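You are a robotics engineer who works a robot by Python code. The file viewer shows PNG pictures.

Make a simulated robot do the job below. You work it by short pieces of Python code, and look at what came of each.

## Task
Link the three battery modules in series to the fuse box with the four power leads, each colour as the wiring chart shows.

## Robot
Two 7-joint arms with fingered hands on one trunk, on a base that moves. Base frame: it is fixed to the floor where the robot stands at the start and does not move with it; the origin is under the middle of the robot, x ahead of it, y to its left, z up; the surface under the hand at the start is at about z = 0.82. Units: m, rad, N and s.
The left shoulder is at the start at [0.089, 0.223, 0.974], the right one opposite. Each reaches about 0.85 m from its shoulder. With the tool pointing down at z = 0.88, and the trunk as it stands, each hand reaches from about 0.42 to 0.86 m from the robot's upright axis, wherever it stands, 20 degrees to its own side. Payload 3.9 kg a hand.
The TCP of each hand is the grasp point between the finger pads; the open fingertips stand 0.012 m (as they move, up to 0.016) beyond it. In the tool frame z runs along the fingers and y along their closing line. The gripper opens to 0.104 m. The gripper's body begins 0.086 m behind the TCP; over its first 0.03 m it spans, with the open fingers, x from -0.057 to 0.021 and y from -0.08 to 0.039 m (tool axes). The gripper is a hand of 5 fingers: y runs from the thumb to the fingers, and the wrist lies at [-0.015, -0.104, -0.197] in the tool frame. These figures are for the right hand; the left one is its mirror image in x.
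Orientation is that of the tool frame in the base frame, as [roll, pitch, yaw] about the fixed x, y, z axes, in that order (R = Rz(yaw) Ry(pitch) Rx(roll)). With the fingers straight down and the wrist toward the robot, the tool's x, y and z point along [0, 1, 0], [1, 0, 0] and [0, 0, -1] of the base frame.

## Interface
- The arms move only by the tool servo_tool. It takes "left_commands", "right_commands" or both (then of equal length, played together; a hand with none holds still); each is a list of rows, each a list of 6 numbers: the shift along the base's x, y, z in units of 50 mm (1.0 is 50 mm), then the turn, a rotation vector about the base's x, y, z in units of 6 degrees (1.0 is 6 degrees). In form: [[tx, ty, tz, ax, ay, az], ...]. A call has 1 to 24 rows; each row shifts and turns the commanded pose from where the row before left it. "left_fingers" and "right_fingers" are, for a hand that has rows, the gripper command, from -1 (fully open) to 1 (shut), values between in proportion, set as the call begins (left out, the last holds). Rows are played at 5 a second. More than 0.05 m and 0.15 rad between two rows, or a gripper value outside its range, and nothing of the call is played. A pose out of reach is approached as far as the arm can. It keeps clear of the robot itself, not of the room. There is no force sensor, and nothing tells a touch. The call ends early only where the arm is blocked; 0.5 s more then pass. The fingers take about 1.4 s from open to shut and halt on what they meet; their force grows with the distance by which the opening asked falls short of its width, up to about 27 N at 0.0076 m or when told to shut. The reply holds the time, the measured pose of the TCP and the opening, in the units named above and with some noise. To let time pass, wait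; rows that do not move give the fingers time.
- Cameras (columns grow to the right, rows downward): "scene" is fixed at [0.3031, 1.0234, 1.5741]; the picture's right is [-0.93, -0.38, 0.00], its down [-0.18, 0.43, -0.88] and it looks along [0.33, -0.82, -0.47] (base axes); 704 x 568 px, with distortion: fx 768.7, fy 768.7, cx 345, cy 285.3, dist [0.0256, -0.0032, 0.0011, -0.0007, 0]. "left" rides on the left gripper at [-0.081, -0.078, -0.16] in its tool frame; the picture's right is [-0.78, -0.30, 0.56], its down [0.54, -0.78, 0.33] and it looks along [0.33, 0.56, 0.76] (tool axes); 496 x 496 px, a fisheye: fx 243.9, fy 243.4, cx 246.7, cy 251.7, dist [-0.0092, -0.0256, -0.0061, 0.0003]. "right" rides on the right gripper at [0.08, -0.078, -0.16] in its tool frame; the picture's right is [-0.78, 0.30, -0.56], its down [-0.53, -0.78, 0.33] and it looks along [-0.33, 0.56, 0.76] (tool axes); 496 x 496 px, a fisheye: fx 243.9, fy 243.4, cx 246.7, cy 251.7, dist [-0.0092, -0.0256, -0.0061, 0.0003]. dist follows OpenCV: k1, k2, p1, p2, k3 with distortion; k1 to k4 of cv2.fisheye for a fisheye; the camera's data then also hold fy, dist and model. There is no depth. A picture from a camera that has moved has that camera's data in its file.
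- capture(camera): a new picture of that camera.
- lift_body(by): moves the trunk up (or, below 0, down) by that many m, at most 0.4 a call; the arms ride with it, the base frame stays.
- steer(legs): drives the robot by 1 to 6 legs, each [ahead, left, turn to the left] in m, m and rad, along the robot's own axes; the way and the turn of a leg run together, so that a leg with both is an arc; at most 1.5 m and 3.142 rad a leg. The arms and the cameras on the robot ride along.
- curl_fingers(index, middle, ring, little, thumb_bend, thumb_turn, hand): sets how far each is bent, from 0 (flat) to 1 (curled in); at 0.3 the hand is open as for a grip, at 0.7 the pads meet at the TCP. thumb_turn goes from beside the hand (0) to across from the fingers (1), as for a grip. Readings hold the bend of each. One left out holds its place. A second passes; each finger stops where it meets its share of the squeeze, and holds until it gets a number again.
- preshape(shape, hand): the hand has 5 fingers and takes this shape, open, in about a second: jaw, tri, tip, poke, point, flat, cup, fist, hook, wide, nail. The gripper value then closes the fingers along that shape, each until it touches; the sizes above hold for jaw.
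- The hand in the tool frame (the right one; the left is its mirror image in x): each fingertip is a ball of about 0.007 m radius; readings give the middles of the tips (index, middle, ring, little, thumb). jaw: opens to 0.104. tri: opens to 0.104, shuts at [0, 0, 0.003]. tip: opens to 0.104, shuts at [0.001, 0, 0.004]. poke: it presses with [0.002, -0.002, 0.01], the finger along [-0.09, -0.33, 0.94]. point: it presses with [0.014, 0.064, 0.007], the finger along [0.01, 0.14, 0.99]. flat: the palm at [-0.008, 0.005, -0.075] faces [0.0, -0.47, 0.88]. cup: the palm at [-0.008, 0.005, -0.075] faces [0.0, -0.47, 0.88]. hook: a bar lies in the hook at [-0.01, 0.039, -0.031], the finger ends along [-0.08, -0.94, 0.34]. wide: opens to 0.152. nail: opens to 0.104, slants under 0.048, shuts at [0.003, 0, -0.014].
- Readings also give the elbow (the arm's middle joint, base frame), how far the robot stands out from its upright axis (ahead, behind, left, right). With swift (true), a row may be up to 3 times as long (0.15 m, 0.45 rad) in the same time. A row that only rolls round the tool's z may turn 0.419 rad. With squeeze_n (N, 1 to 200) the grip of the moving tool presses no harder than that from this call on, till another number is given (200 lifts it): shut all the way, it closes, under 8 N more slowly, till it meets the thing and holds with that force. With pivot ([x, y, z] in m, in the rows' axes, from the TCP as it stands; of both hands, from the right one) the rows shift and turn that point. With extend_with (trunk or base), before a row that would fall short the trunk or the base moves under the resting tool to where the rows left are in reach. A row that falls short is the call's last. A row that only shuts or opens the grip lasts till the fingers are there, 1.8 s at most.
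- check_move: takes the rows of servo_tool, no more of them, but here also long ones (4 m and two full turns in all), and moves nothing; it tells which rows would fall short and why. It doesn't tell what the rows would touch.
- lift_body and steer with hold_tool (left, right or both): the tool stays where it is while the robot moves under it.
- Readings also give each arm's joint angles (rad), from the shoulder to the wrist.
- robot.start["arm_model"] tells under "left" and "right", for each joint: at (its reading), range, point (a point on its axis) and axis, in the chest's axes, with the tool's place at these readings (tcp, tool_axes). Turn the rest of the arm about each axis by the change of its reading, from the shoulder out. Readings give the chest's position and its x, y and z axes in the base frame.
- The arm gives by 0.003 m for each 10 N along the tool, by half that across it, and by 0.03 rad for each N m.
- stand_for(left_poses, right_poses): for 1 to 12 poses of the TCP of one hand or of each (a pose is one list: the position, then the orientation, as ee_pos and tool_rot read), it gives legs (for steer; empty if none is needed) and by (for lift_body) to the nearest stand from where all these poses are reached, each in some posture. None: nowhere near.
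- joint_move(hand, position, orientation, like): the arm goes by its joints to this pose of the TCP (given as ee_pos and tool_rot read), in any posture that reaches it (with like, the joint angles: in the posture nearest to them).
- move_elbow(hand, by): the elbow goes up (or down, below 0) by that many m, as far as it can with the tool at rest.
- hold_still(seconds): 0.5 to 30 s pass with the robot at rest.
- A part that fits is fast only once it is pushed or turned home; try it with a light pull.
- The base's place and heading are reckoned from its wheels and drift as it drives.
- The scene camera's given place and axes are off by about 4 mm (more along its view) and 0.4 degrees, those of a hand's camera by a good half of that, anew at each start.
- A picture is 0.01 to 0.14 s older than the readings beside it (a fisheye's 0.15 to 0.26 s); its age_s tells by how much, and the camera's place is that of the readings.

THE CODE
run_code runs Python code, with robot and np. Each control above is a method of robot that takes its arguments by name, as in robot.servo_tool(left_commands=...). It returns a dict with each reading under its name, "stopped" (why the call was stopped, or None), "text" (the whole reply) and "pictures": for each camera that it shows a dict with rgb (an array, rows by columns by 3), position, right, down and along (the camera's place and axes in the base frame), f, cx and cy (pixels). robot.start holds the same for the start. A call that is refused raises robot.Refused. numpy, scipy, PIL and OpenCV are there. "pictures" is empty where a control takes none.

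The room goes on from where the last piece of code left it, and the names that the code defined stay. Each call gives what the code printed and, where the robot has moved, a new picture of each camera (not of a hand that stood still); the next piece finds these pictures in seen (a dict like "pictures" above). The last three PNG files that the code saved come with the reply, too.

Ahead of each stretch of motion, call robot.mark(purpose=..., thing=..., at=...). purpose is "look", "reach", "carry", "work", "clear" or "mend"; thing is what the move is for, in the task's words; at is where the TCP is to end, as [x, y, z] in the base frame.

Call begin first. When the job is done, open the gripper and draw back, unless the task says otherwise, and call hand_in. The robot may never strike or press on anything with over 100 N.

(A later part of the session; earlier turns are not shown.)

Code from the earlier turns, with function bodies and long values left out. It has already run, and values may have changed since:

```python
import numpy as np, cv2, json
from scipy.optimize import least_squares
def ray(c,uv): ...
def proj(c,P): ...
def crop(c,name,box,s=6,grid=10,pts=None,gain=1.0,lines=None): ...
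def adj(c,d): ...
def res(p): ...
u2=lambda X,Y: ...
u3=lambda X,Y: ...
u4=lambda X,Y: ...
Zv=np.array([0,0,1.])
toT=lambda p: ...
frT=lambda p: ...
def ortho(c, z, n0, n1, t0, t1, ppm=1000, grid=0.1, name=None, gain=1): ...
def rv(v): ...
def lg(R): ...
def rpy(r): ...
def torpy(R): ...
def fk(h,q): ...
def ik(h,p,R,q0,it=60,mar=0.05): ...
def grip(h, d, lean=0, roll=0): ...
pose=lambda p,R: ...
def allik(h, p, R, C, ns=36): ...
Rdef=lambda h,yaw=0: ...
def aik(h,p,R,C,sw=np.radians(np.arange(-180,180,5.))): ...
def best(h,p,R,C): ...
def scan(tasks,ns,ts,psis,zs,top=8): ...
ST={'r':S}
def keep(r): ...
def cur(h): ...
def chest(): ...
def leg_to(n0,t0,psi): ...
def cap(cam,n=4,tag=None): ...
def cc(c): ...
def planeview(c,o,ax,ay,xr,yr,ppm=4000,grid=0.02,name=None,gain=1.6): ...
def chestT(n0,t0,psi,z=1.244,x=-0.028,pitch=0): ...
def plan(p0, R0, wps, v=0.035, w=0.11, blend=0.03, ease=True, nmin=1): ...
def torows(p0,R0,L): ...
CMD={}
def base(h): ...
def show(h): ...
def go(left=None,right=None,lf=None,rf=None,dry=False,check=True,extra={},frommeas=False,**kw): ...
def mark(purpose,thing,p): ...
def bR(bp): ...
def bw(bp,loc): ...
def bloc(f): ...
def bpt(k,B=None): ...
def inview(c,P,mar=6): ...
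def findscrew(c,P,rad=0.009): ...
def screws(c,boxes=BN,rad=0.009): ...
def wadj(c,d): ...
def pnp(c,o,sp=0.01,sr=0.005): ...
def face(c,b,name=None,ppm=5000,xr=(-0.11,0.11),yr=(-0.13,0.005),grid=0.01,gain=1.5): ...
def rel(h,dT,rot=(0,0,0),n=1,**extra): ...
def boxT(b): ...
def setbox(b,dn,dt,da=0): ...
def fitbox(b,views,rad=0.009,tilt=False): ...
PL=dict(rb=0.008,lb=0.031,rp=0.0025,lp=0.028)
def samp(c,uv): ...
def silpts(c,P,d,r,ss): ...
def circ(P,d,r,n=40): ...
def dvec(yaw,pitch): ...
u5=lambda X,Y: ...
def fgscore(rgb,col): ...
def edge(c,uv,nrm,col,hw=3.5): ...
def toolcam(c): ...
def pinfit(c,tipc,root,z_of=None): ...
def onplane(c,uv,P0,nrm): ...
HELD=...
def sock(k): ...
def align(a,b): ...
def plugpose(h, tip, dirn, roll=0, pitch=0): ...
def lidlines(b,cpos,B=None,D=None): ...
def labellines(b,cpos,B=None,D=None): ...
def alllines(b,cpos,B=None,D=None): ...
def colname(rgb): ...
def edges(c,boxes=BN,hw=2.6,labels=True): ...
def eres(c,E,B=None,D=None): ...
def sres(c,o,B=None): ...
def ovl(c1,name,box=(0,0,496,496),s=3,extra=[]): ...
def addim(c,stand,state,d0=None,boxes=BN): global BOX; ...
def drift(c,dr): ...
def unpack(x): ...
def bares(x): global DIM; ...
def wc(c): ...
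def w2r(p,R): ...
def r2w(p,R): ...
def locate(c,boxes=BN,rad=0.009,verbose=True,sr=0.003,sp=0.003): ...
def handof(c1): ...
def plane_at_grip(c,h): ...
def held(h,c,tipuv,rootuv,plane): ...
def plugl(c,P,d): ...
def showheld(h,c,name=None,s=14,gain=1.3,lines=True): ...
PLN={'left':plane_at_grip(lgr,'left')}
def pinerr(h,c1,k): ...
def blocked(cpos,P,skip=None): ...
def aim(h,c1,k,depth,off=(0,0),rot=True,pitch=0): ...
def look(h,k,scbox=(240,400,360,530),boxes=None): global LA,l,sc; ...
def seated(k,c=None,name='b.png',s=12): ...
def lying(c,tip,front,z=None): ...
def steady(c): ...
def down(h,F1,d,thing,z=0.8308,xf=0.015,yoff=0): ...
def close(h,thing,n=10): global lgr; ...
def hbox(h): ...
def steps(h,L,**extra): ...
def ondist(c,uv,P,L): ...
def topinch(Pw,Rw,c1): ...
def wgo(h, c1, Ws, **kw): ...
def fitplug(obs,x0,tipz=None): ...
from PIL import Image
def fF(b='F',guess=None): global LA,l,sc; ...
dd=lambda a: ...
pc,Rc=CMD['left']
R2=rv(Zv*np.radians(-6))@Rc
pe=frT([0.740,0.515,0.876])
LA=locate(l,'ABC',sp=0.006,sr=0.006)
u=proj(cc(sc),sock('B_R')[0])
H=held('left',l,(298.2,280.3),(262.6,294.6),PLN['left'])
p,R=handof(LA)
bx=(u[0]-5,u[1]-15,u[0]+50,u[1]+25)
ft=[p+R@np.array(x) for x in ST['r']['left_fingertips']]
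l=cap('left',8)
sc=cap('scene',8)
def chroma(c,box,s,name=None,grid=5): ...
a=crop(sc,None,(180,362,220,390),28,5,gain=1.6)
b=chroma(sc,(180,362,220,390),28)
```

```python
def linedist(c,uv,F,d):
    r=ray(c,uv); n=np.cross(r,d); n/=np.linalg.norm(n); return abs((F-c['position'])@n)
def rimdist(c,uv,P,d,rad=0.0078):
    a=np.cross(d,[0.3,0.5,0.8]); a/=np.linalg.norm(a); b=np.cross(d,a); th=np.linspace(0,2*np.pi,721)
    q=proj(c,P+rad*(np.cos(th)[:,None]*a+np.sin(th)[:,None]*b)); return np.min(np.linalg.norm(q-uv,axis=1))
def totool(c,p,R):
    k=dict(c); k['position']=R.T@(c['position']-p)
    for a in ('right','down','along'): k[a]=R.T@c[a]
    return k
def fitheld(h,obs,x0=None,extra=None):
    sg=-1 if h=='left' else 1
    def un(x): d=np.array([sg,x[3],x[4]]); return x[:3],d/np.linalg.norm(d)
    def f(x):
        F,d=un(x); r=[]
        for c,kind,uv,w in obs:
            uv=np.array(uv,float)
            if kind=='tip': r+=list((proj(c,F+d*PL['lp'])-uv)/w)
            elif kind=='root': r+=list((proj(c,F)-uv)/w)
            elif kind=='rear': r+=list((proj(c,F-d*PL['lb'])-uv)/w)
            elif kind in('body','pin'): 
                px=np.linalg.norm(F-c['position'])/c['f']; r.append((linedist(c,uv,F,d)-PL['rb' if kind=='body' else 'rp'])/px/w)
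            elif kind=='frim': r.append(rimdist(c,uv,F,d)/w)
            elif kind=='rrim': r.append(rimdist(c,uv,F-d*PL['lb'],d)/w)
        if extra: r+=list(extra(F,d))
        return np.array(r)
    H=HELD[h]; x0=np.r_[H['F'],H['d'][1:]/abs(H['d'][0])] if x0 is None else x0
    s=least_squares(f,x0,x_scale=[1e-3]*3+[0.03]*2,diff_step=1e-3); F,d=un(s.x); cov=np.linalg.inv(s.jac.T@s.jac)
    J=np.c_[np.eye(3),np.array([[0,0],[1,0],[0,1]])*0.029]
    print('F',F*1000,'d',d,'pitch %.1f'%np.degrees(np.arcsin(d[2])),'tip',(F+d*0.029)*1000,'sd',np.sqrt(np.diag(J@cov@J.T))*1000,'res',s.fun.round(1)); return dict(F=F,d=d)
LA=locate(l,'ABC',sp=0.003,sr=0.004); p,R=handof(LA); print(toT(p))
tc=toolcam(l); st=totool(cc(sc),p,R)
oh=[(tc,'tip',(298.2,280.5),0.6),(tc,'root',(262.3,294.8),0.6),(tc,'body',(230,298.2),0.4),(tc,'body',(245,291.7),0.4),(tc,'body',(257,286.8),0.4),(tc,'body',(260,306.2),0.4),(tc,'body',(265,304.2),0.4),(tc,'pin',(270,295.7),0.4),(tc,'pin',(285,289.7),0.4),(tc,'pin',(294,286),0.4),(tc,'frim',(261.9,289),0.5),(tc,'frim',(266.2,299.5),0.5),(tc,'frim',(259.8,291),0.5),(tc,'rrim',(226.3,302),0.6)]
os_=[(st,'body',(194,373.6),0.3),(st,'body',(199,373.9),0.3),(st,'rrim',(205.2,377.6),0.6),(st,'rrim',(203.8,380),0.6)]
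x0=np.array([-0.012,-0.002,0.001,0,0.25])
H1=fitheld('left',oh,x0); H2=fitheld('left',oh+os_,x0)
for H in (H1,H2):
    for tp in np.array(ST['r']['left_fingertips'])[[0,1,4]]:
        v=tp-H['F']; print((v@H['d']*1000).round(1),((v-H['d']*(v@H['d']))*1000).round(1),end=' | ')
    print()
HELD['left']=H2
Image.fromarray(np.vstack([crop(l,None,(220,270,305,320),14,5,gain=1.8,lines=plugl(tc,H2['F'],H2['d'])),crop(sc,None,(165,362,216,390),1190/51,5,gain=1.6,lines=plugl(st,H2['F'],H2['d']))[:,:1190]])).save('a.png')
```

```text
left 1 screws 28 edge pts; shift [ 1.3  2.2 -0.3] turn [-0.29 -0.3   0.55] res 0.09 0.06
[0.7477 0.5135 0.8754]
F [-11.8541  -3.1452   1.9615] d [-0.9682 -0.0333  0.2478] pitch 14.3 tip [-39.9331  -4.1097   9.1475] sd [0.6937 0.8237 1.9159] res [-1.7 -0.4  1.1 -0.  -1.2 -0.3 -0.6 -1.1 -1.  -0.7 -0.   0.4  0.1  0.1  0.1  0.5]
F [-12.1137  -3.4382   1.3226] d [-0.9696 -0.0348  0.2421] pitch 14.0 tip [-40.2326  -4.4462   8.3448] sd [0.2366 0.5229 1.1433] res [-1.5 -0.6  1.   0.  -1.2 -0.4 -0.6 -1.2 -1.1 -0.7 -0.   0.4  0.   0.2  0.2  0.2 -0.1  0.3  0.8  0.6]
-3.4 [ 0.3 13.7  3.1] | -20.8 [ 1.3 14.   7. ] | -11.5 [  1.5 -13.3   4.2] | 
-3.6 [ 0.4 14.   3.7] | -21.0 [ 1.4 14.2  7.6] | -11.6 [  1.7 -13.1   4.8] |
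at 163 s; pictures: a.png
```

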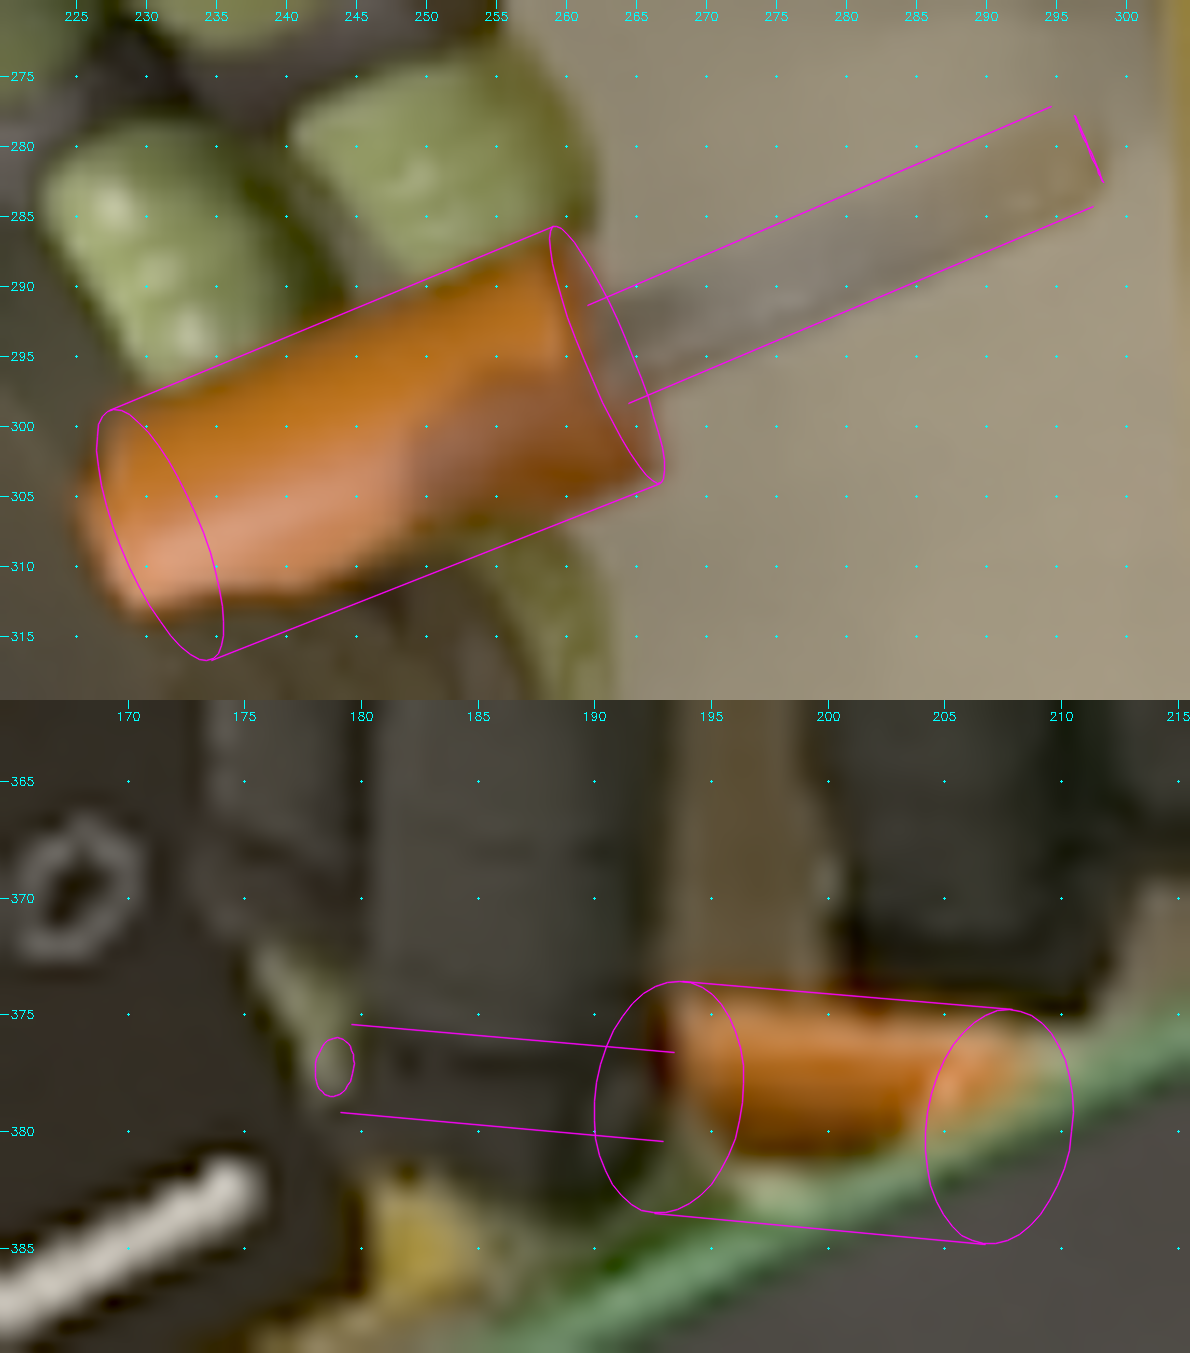

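```python
s_,ax=sock('B_R'); print(toT(s_),toT(ax))
P,Rw=plugpose('left',s_-ax*0.010,ax,roll=0); print(toT(P),best('left',w2r(P,Rw)[0],Rw,chestT(0.255,0.19,0)))
mark('carry','orange lead',P)
wgo('left',LA,[(P,Rw)],v=0.012,w=0.08)
print(ST['r']['left_fingertips'])
l=cap('left',6); sc=cap('scene',6); LA=locate(l,'ABC',sp=0.003,sr=0.004); e=pinerr('left',LA,'B_R'); p,R=handof(LA); H=HELD['left']
tc=toolcam(l); st=totool(cc(sc),p,R)
crop(l,'a.png',(220,250,330,330),11,5,gain=1.8,lines=plugl(tc,H['F'],H['d']),pts=[proj(LA,s_)])
Image.fromarray(np.vstack([crop(sc,None,(155,355,215,390),20,5,gain=1.6),crop(sc,None,(155,355,215,390),20,5,gain=1.6,lines=plugl(st,H['F'],H['d']),pts=[proj(cc(sc),s_)])])).save('b.png')
```

```text
[0.8135 0.5268 0.8716] [1.     0.0057 0.    ]
[0.7623 0.5295 0.87  ] (np.float64(0.3613131893793282), array([ 1.2393,  0.7762, -1.6786,  1.5818,  0.7676, -1.6458,  2.6285]), array([0.7017, 0.3879, 1.1612]))
t=164.4 left T=[0.7558 0.5297 0.8706] w=0.0114 q=[1.491, 0.733, -2.054, 1.597, 0.955, -1.496, 2.766] elb=[0.5204 0.6142 1.2159] err_mm=[ 0.1  0.3 -0.2] err_deg=[-0.45  0.2   0.09]
[[-0.0082, 0.0107, 0.0042], [0.0087, 0.0102, 0.003], [0.0247, -0.0048, -0.0659], [0.0365, -0.0056, -0.0709], [0.0008, -0.0161, 0.0033]]
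left 5 screws 35 edge pts; shift [ 1.8 -0.3  0.4] turn [ 0.11  0.02 -0.05] res 0.38 0.1
pin end vs socket (in, left, up) mm [-9.7  0.   0.9] yaw -0.2 pitch up -0.3
at 165 s; pictures: scene, left, a.png, b.png
```

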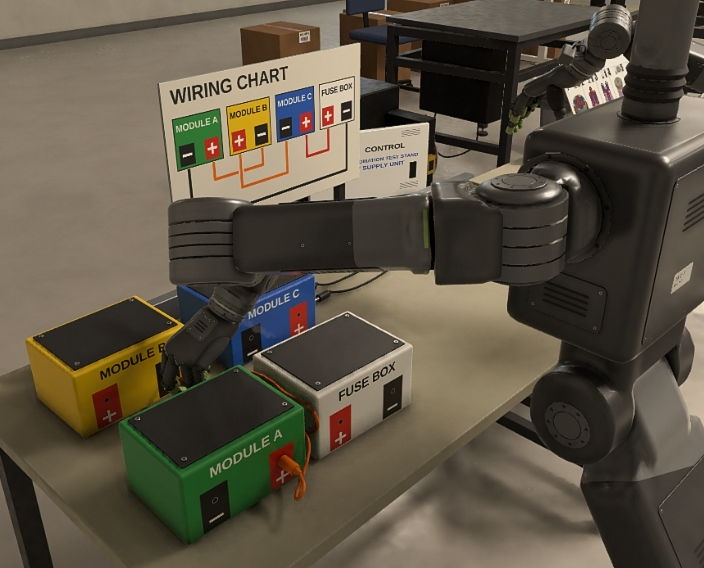

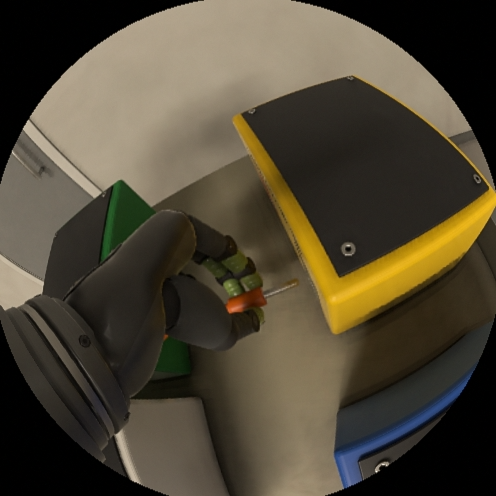

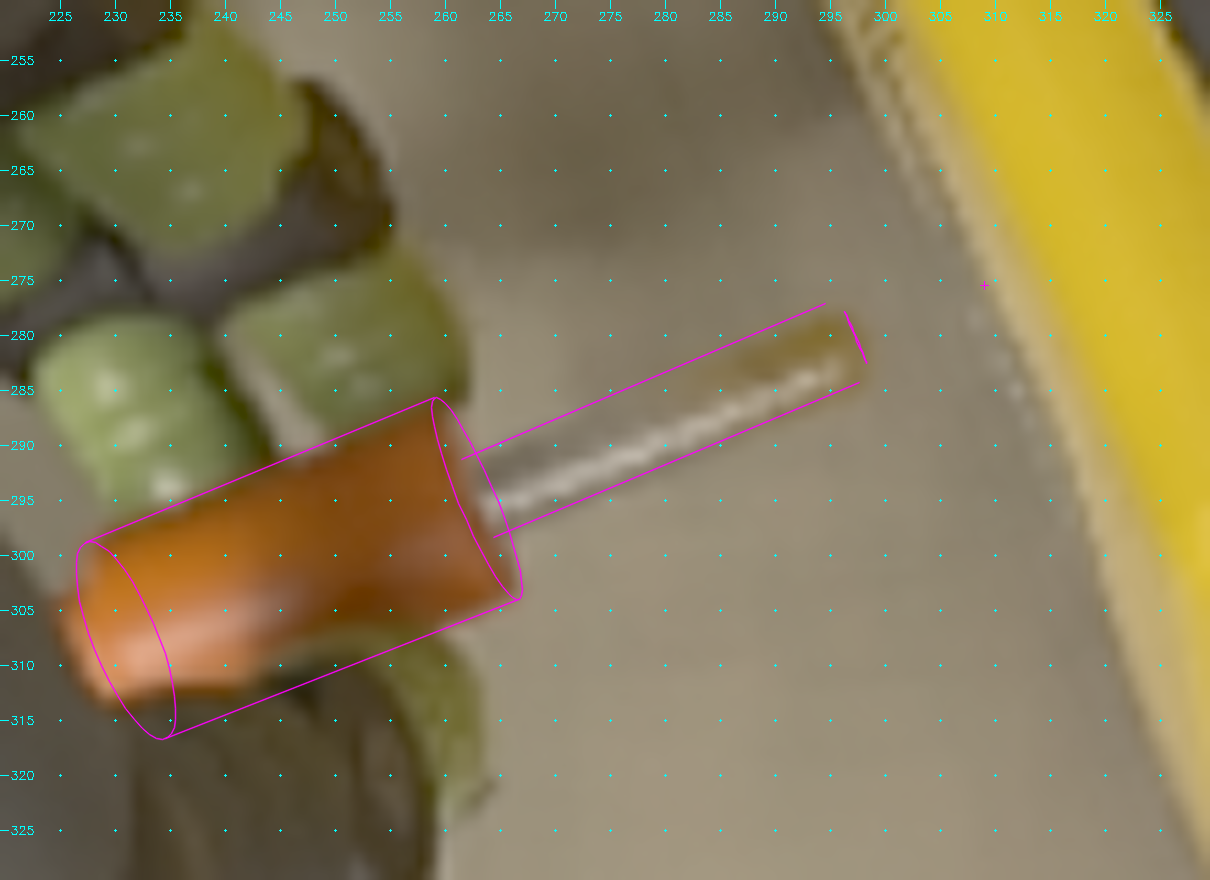

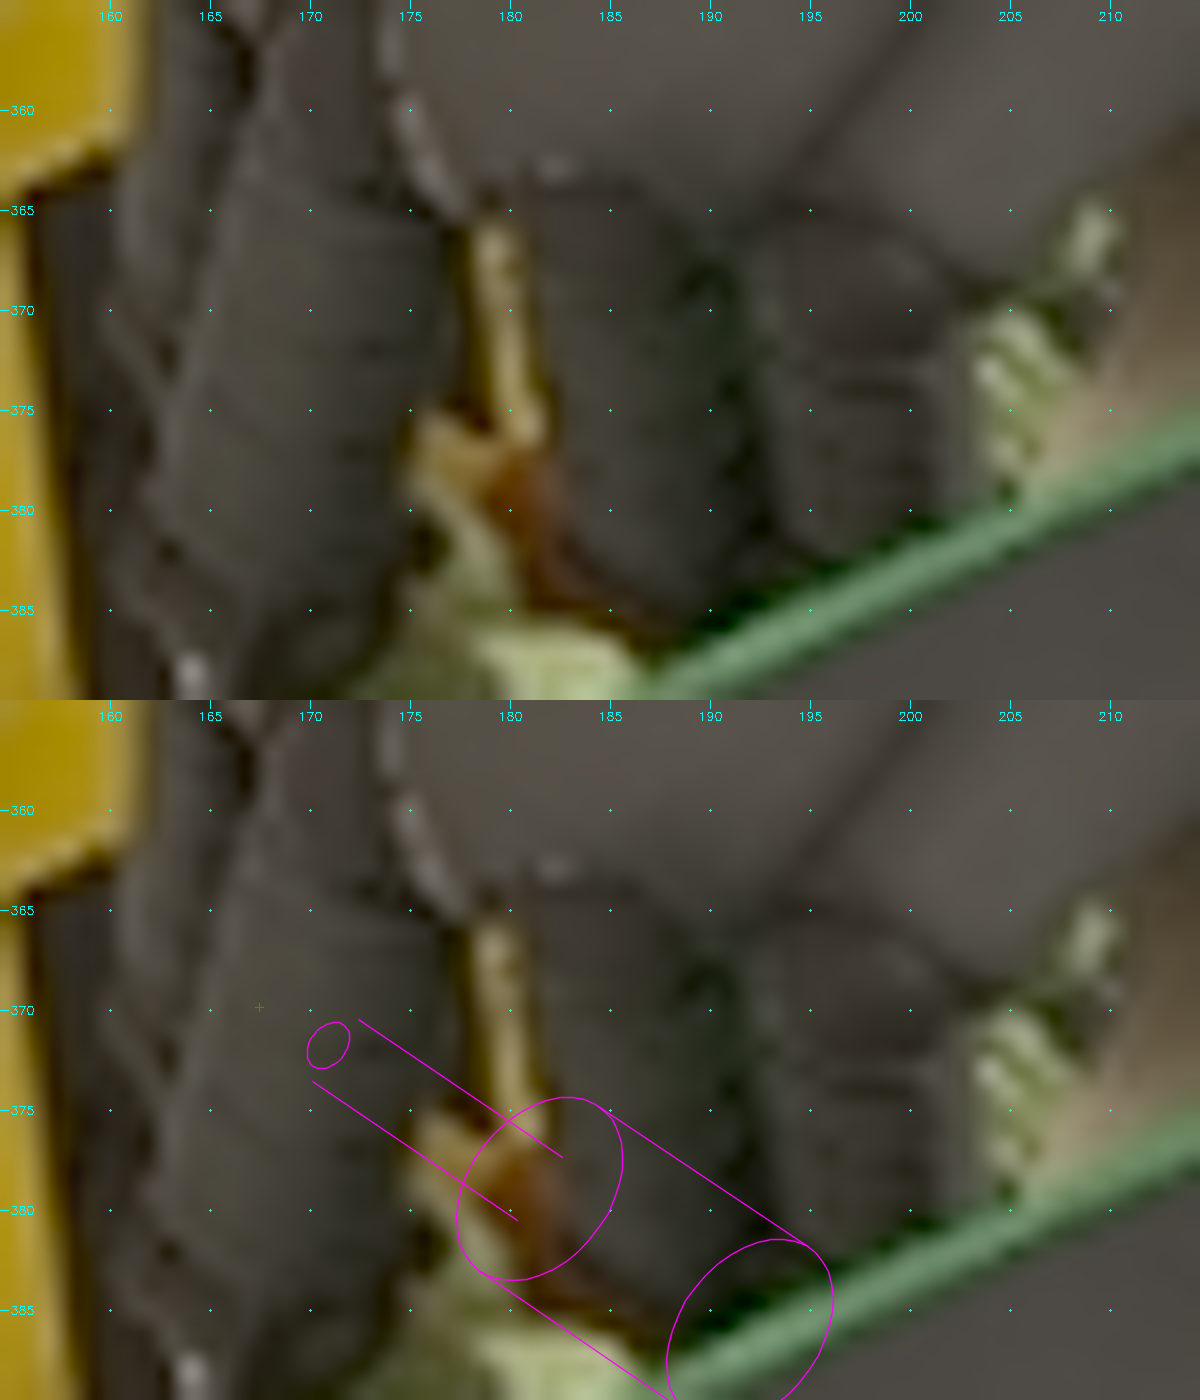

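```python
pe,Re=aim('left',LA,'B_R',0.005,off=(0,0.0004),rot=False)
mark('work','orange lead',pe+ax*0.024)
go(left=[(pe,Re)],v=0.004,ease=False)
def chk(h,k,boxes='ABC',sbox=None,gain=1.8):
    global l,sc,LA,tc,st
    print(ST['r'][h+'_fingertips'])
    l=cap(h,5); sc=cap('scene',5); LA=locate(l,boxes,sp=0.003,sr=0.004); e=pinerr(h,LA,k); p,R=handof(LA); H=HELD[h]
    tc=toolcam(l); st=totool(cc(sc),p,R); s_=sock(k)[0]
    bx=(220,250,330,330) if h=='left' else (163,250,273,330)
    crop(l,'a.png',bx,10,5,gain=gain,lines=plugl(tc,H['F'],H['d']),pts=[proj(LA,s_)])
    if sbox:
        u=proj(cc(sc),s_); bx=(u[0]-20,u[1]-20,u[0]+45,u[1]+25)
        Image.fromarray(np.vstack([crop(sc,None,bx,14,5,gain=1.6),crop(sc,None,bx,14,5,gain=1.6,lines=plugl(st,H['F'],H['d']),pts=[u])])).save('b.png')
    return e
chk('left','B_R')
```

```text
t=165.8 left T=[0.7675 0.5297 0.8713] w=0.0114 q=[1.484, 0.707, -2.04, 1.534, 0.969, -1.485, 2.73] elb=[0.528  0.6062 1.2128] err_mm=[-2.9  0.2  1. ] err_deg=[-0.35  0.37  0.4 ]
[[-0.0084, 0.0096, 0.0043], [0.0087, 0.0102, 0.003], [0.0247, -0.0048, -0.0659], [0.0365, -0.0056, -0.0709], [0.0028, -0.0148, 0.0037]]
left 4 screws 40 edge pts; shift [ 2.3  1.7 -0.3] turn [ 0.22 -0.09  0.03] res 0.3 0.09
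pin end vs socket (in, left, up) mm [2.1 0.7 0.4] yaw -0.1 pitch up -0.5
at 168 s; pictures: scene, left, a.png
```

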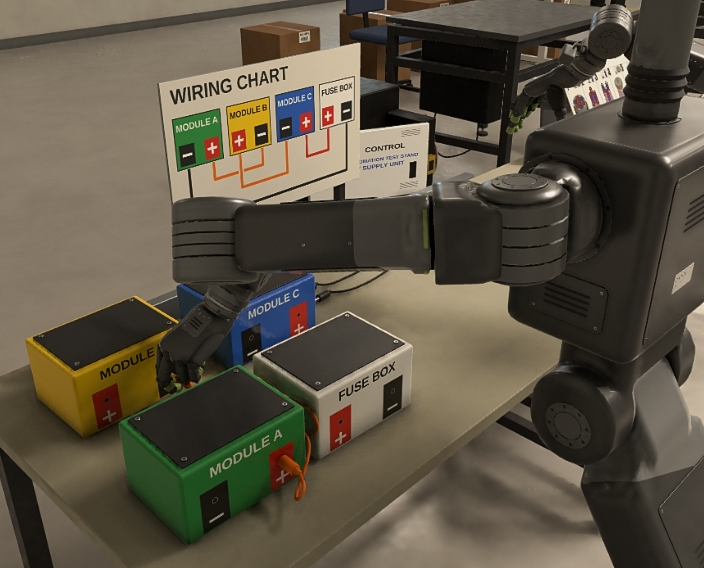

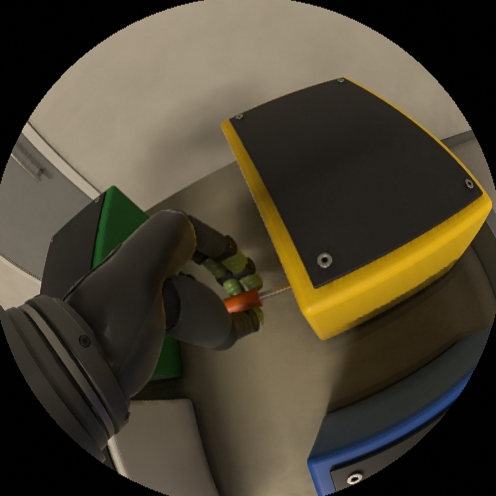

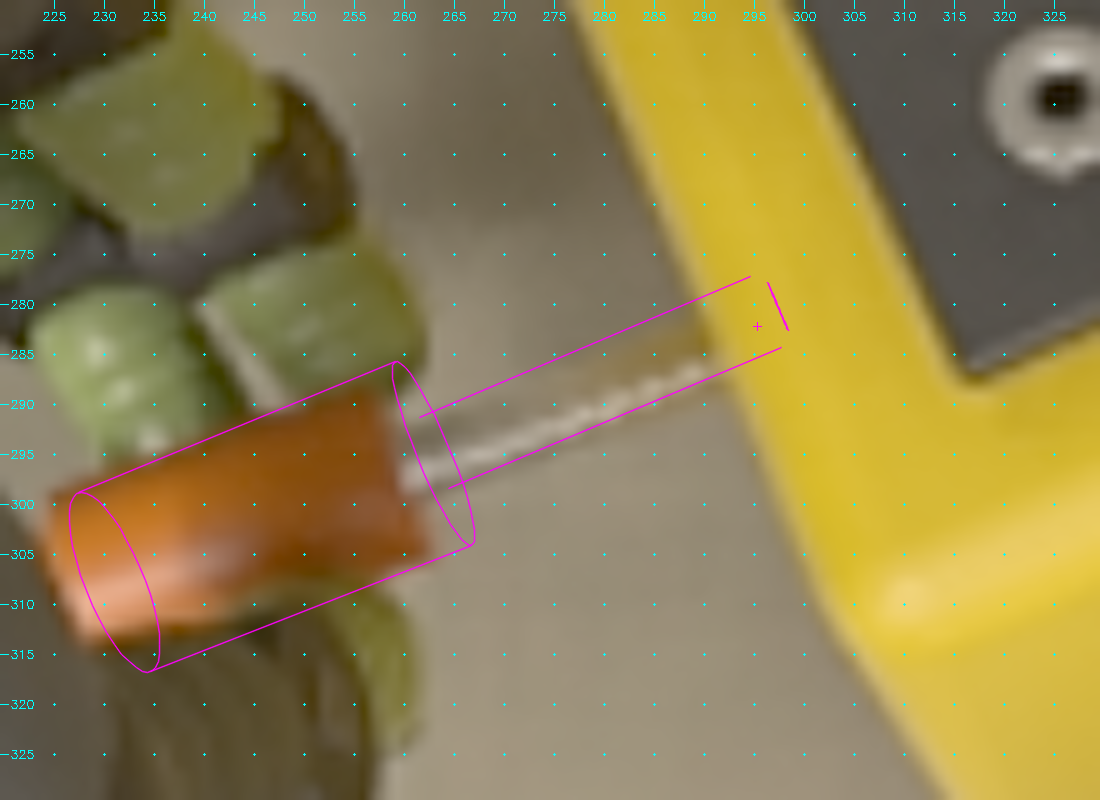

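```python
sc=cap('scene',10); p,R=handof(LA); st=totool(cc(sc),p,R); H=HELD['left']; Fs=H['F']-H['d']*0.003
bx=(155,358,205,392)
ft=[p+R@np.array(x) for x in ST['r']['left_fingertips']]
Image.fromarray(np.vstack([crop(sc,None,bx,22,5,gain=1.8),crop(sc,None,bx,22,5,gain=1.8,lines=plugl(st,Fs,H['d']),pts=[proj(cc(sc),s_)]+[proj(cc(sc),x) for x in ft])])).save('b.png')
crop(l,'a.png',(220,260,310,325),14,5,gain=1.8)
```

```text
at 169 s; pictures: b.png, a.png
```

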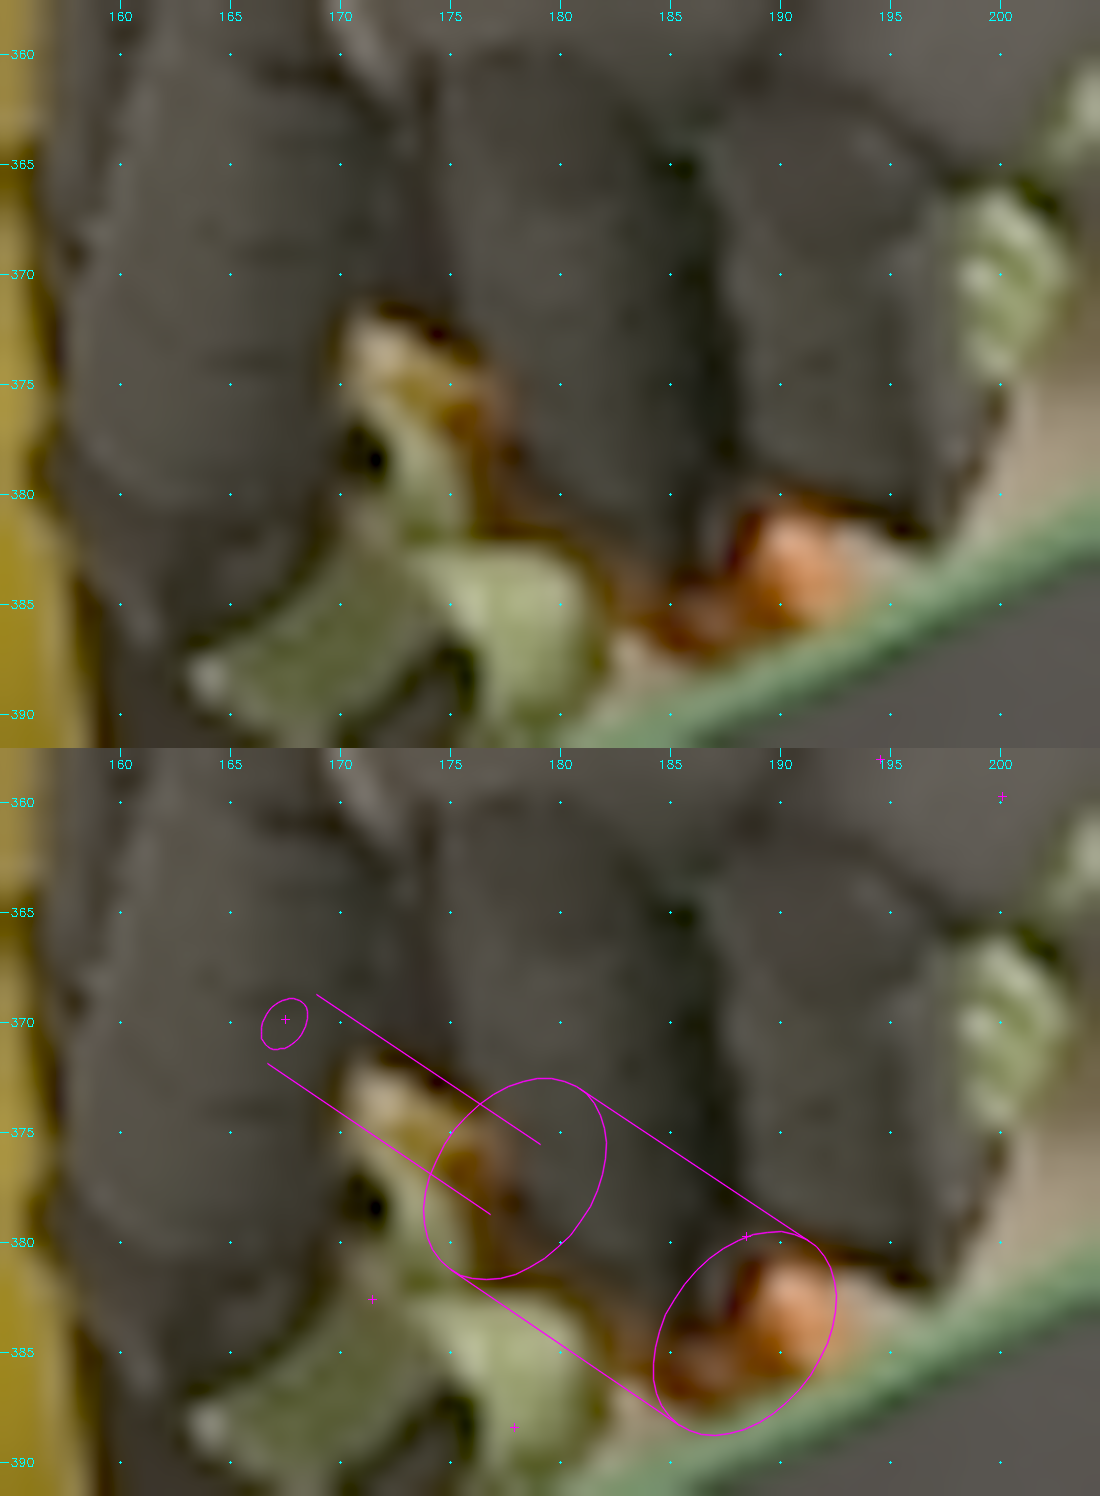

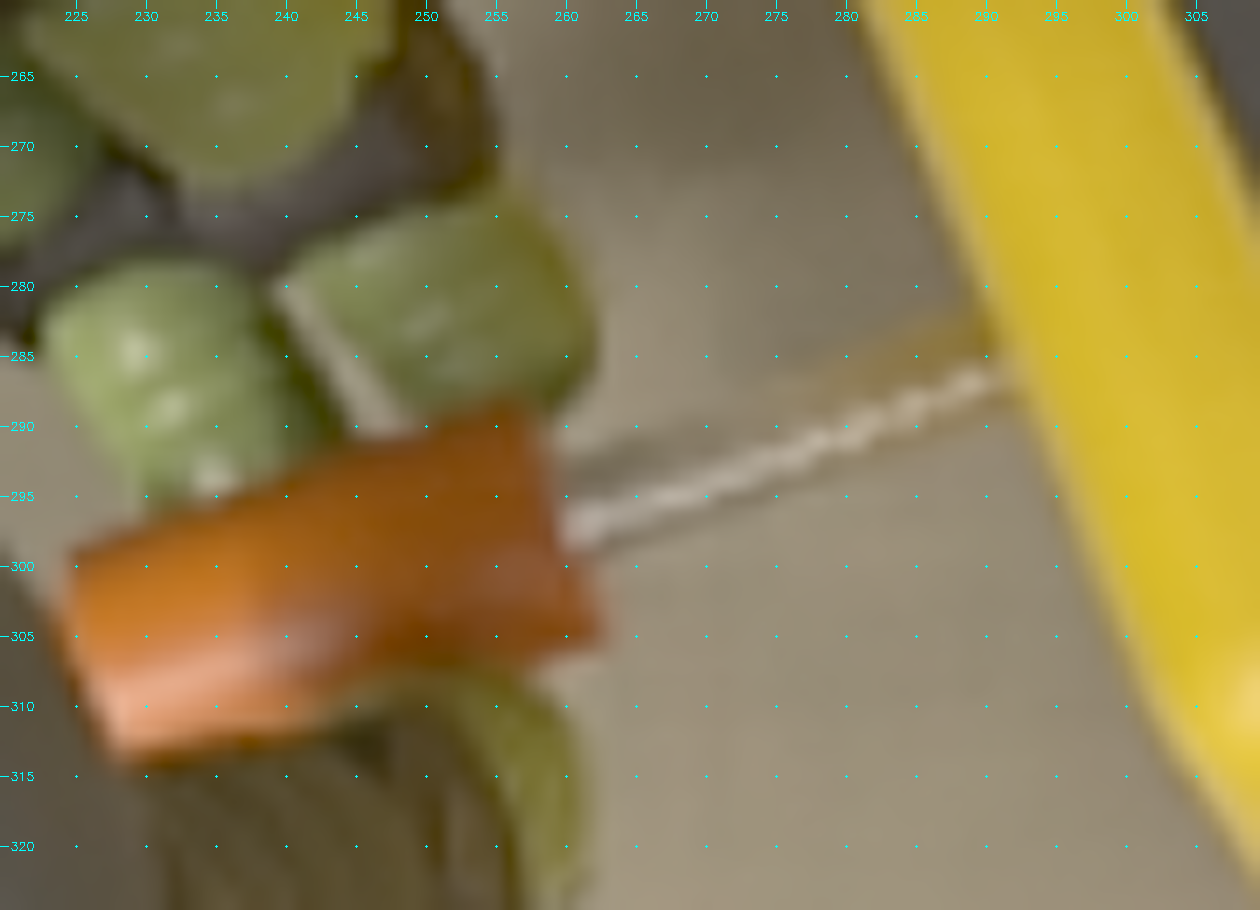

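```python
steps('left',[frT([-0.004,0,0]),frT([-0.003,-0.0006,0.001]),frT([0,-0.0005,0.0012])])
e=chk('left','B_R')
sc=cap('scene',10); p,R=handof(LA); st=totool(cc(sc),p,R); H=HELD['left']
bx=(155,358,205,392)
Image.fromarray(np.vstack([crop(sc,None,bx,22,5,gain=1.8),crop(sc,None,bx,22,5,gain=1.8,lines=plugl(st,H['F'],H['d']),pts=[proj(cc(sc),s_)])])).save('b.png')
crop(l,'c.png',(220,260,310,325),14,5,gain=1.8)
```

```text
t=169.7 left T=[0.7636 0.5296 0.8737] w=0.0105 q=[1.487, 0.721, -2.039, 1.566, 0.96, -1.496, 2.745] elb=[0.5224 0.6106 1.215 ] err_mm=[0.2 1.2 1.2] err_deg=[-0.35  0.32  0.23]
[[-0.0088, 0.0113, 0.0038], [0.0087, 0.0102, 0.003], [0.0247, -0.0048, -0.0659], [0.0365, -0.0056, -0.0709], [-0.0009, -0.014, 0.0024]]
left 5 screws 38 edge pts; shift [ 2.5  2.1 -0.8] turn [-0.07 -0.11 -0.01] res 0.41 0.1
pin end vs socket (in, left, up) mm [-0.7 -0.4  2.7] yaw -0.2 pitch up -0.2
at 170 s; pictures: scene, left, a.png, b.png, c.png
```

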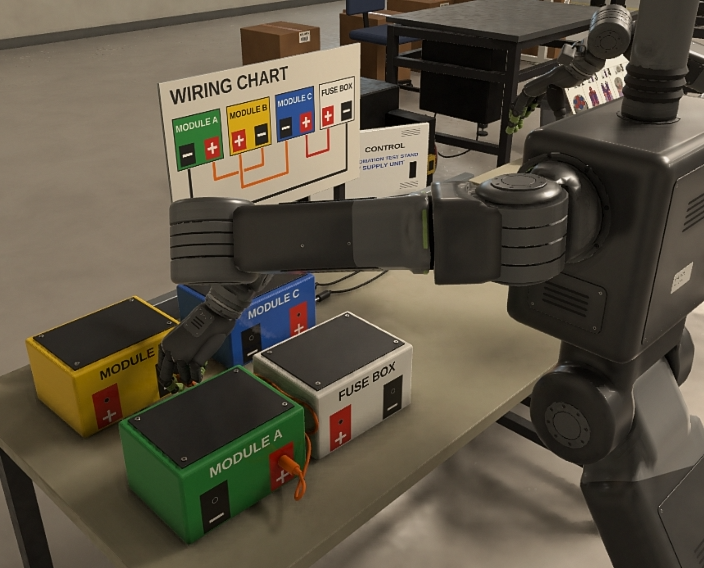

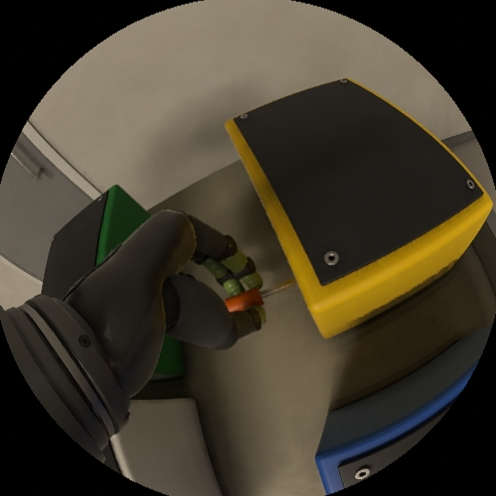

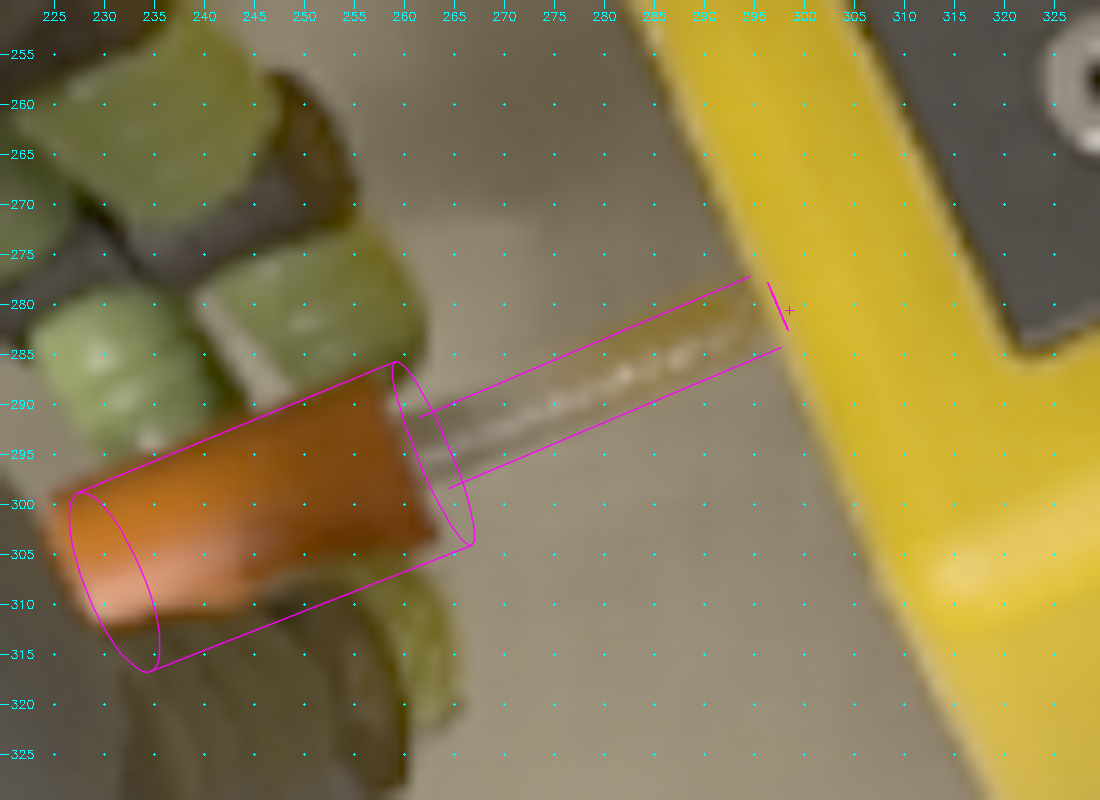

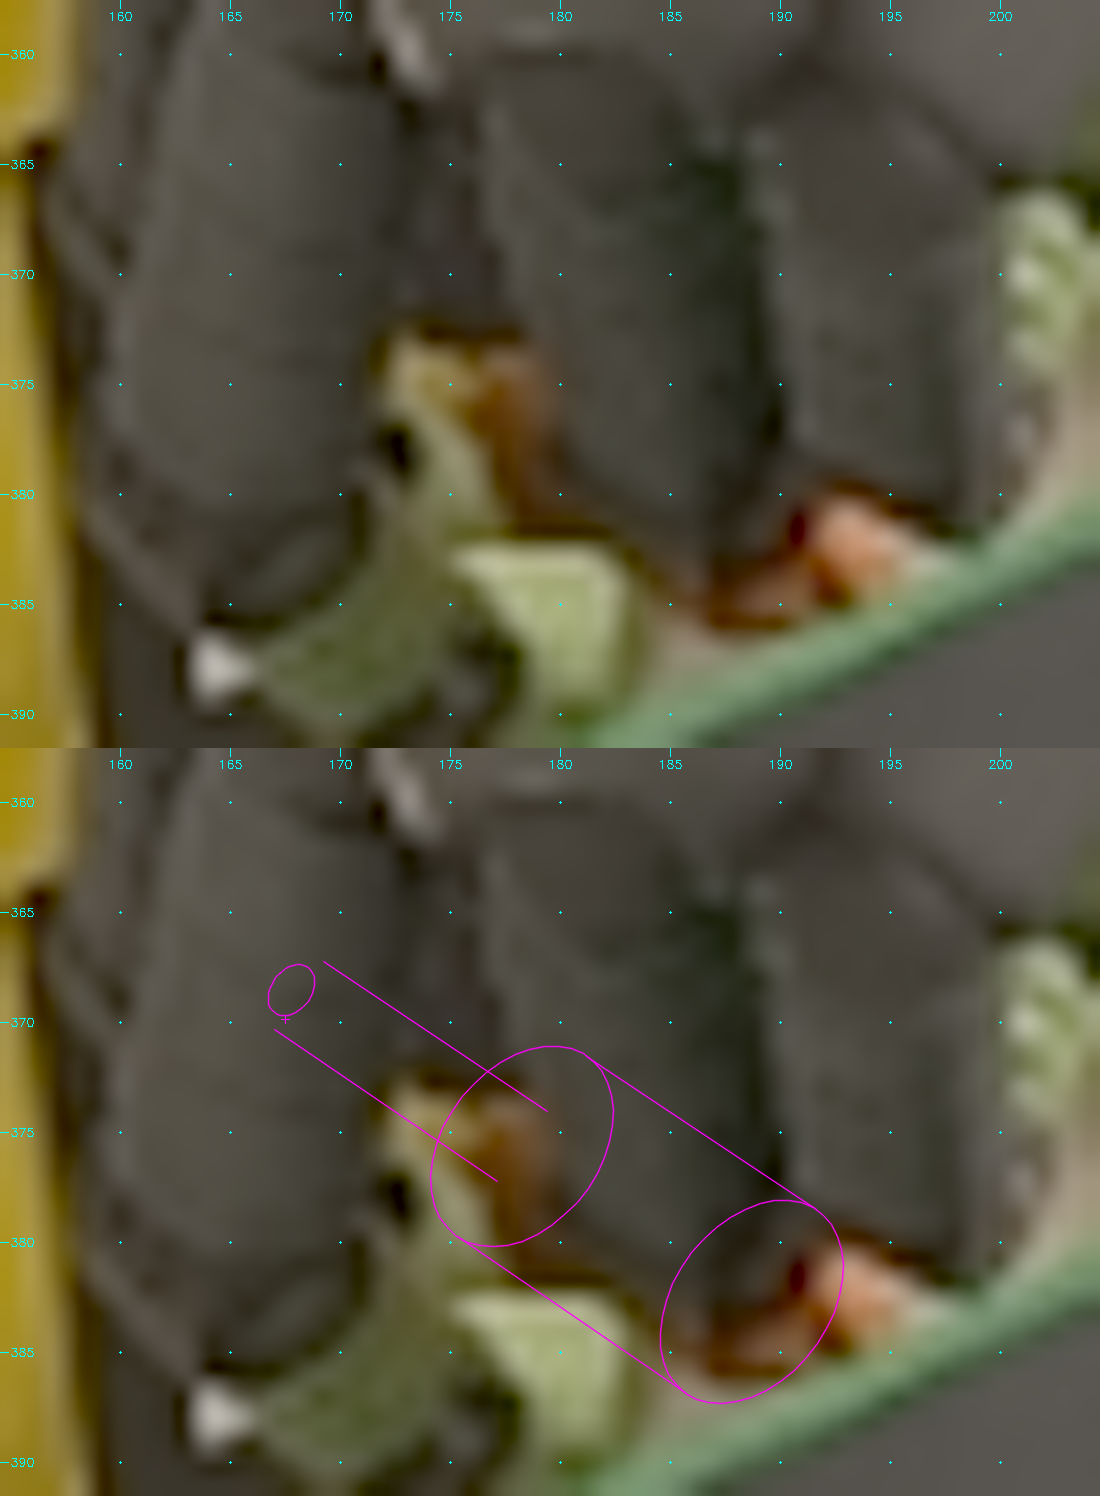

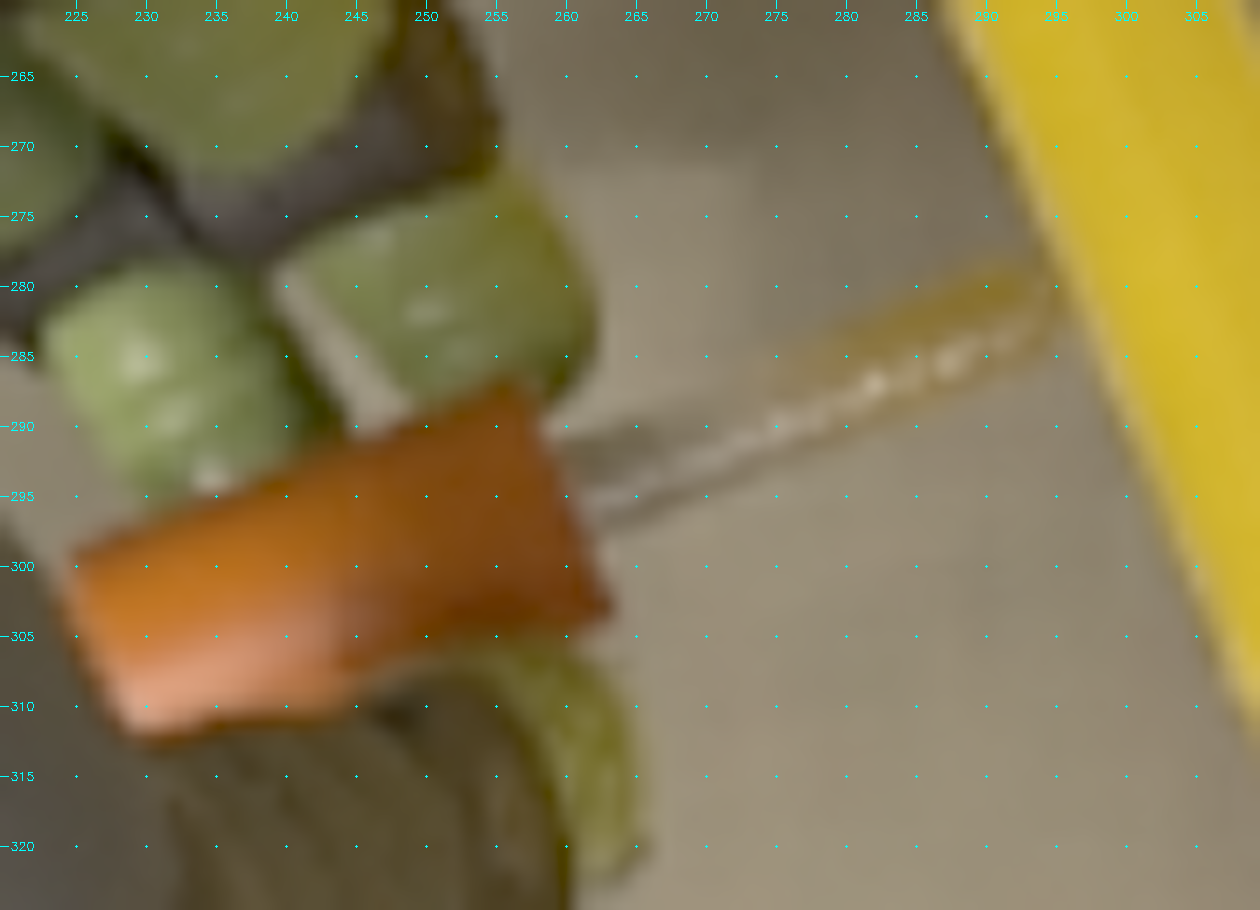

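```python
l=cap('left',8); sc=cap('scene',8); LA=locate(l,'ABC',sp=0.003,sr=0.004); p,R=handof(LA); print(toT(p)); tc=toolcam(l); st=totool(cc(sc),p,R)
oh=[(tc,'tip',(295,280),1.0),(tc,'root',(259.7,294.9),0.6),(tc,'body',(226,299),0.4),(tc,'body',(245,291),0.4),(tc,'body',(255,287),0.4),(tc,'body',(261.5,304.2),0.4),(tc,'pin',(265,296.7),0.4),(tc,'pin',(280,290.5),0.4),(tc,'pin',(291,285.7),0.4),(tc,'pin',(265,289.3),0.5),(tc,'pin',(288,278.8),0.5),(tc,'frim',(258.1,290),0.4),(tc,'frim',(262,300),0.4)]
os_=[(st,'frim',(177.3,372.9),0.5),(st,'pin',(173.3,372.4),0.5),(st,'rrim',(188.5,386.3),0.5),(st,'rrim',(193,379.6),0.7)]
x0=np.array([-0.010,-0.003,0.002,0,0.4])
H1=fitheld('left',oh,x0); H2=fitheld('left',oh+os_,x0)
for H in (H1,H2):
    for tp in np.array(ST['r']['left_fingertips'])[[0,1,4]]:
        v=tp-H['F']; print((v@H['d']*1000).round(1),((v-H['d']*(v@H['d']))*1000).round(1),end=' | ')
    print(); HELD['left']=H; pinerr('left',LA,'B_R')
Image.fromarray(np.vstack([crop(l,None,(220,270,305,320),14,5,gain=1.8,lines=plugl(tc,H2['F'],H2['d'])),crop(sc,None,(158,362,209,392),1190/51,5,gain=1.8,lines=plugl(st,H2['F'],H2['d']),pts=[proj(cc(sc),s_)])[:,:1190]])).save('a.png')
```

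```text
left 5 screws 37 edge pts; shift [ 2.5  2.1 -0.7] turn [-0.09 -0.1  -0.03] res 0.44 0.06
[0.7716 0.5293 0.8729]
F [-7.7763  0.1855  6.8576] d [-0.9447  0.0108  0.3276] pitch 19.1 tip [-35.1741   0.4978  16.3585] sd [1.333  1.3513 3.0648] res [-1.6  0.5  1.5 -0.2 -0.4 -0.1 -0.6 -1.2 -0.4  0.1  0.2 -0.8  0.2  0.6  0.3]
F [-9.8749 -2.2422  1.6845] d [-0.9336  0.0297  0.357 ] pitch 20.9 tip [-36.9499  -1.3797  12.0382] sd [0.2937 0.4446 0.9533] res [-0.9  0.1  1.1  0.  -0.6 -0.5 -1.1 -2.2 -0.8 -0.1  0.1 -0.9 -0.2  0.6  0.4  0.2  0.3  0.4  0.8]
0.1 [-0.9 11.1 -3.1] | -16.7 [ 0.7 10.2  1.6] | -8.1 [ -0.8 -14.1  -1.8] | 
pin end vs socket (in, left, up) mm [-3.8  4.4 -6.3] yaw 2.4 pitch up -5.4
0.2 [ 1.2 13.5  2.1] | -16.5 [ 3.2 12.9  7.2] | -8.5 [  1.1 -11.5   3.7] | 
pin end vs socket (in, left, up) mm [-3.1  2.6 -1.6] yaw 3.5 pitch up -7.2
at 170 s; pictures: a.png
```

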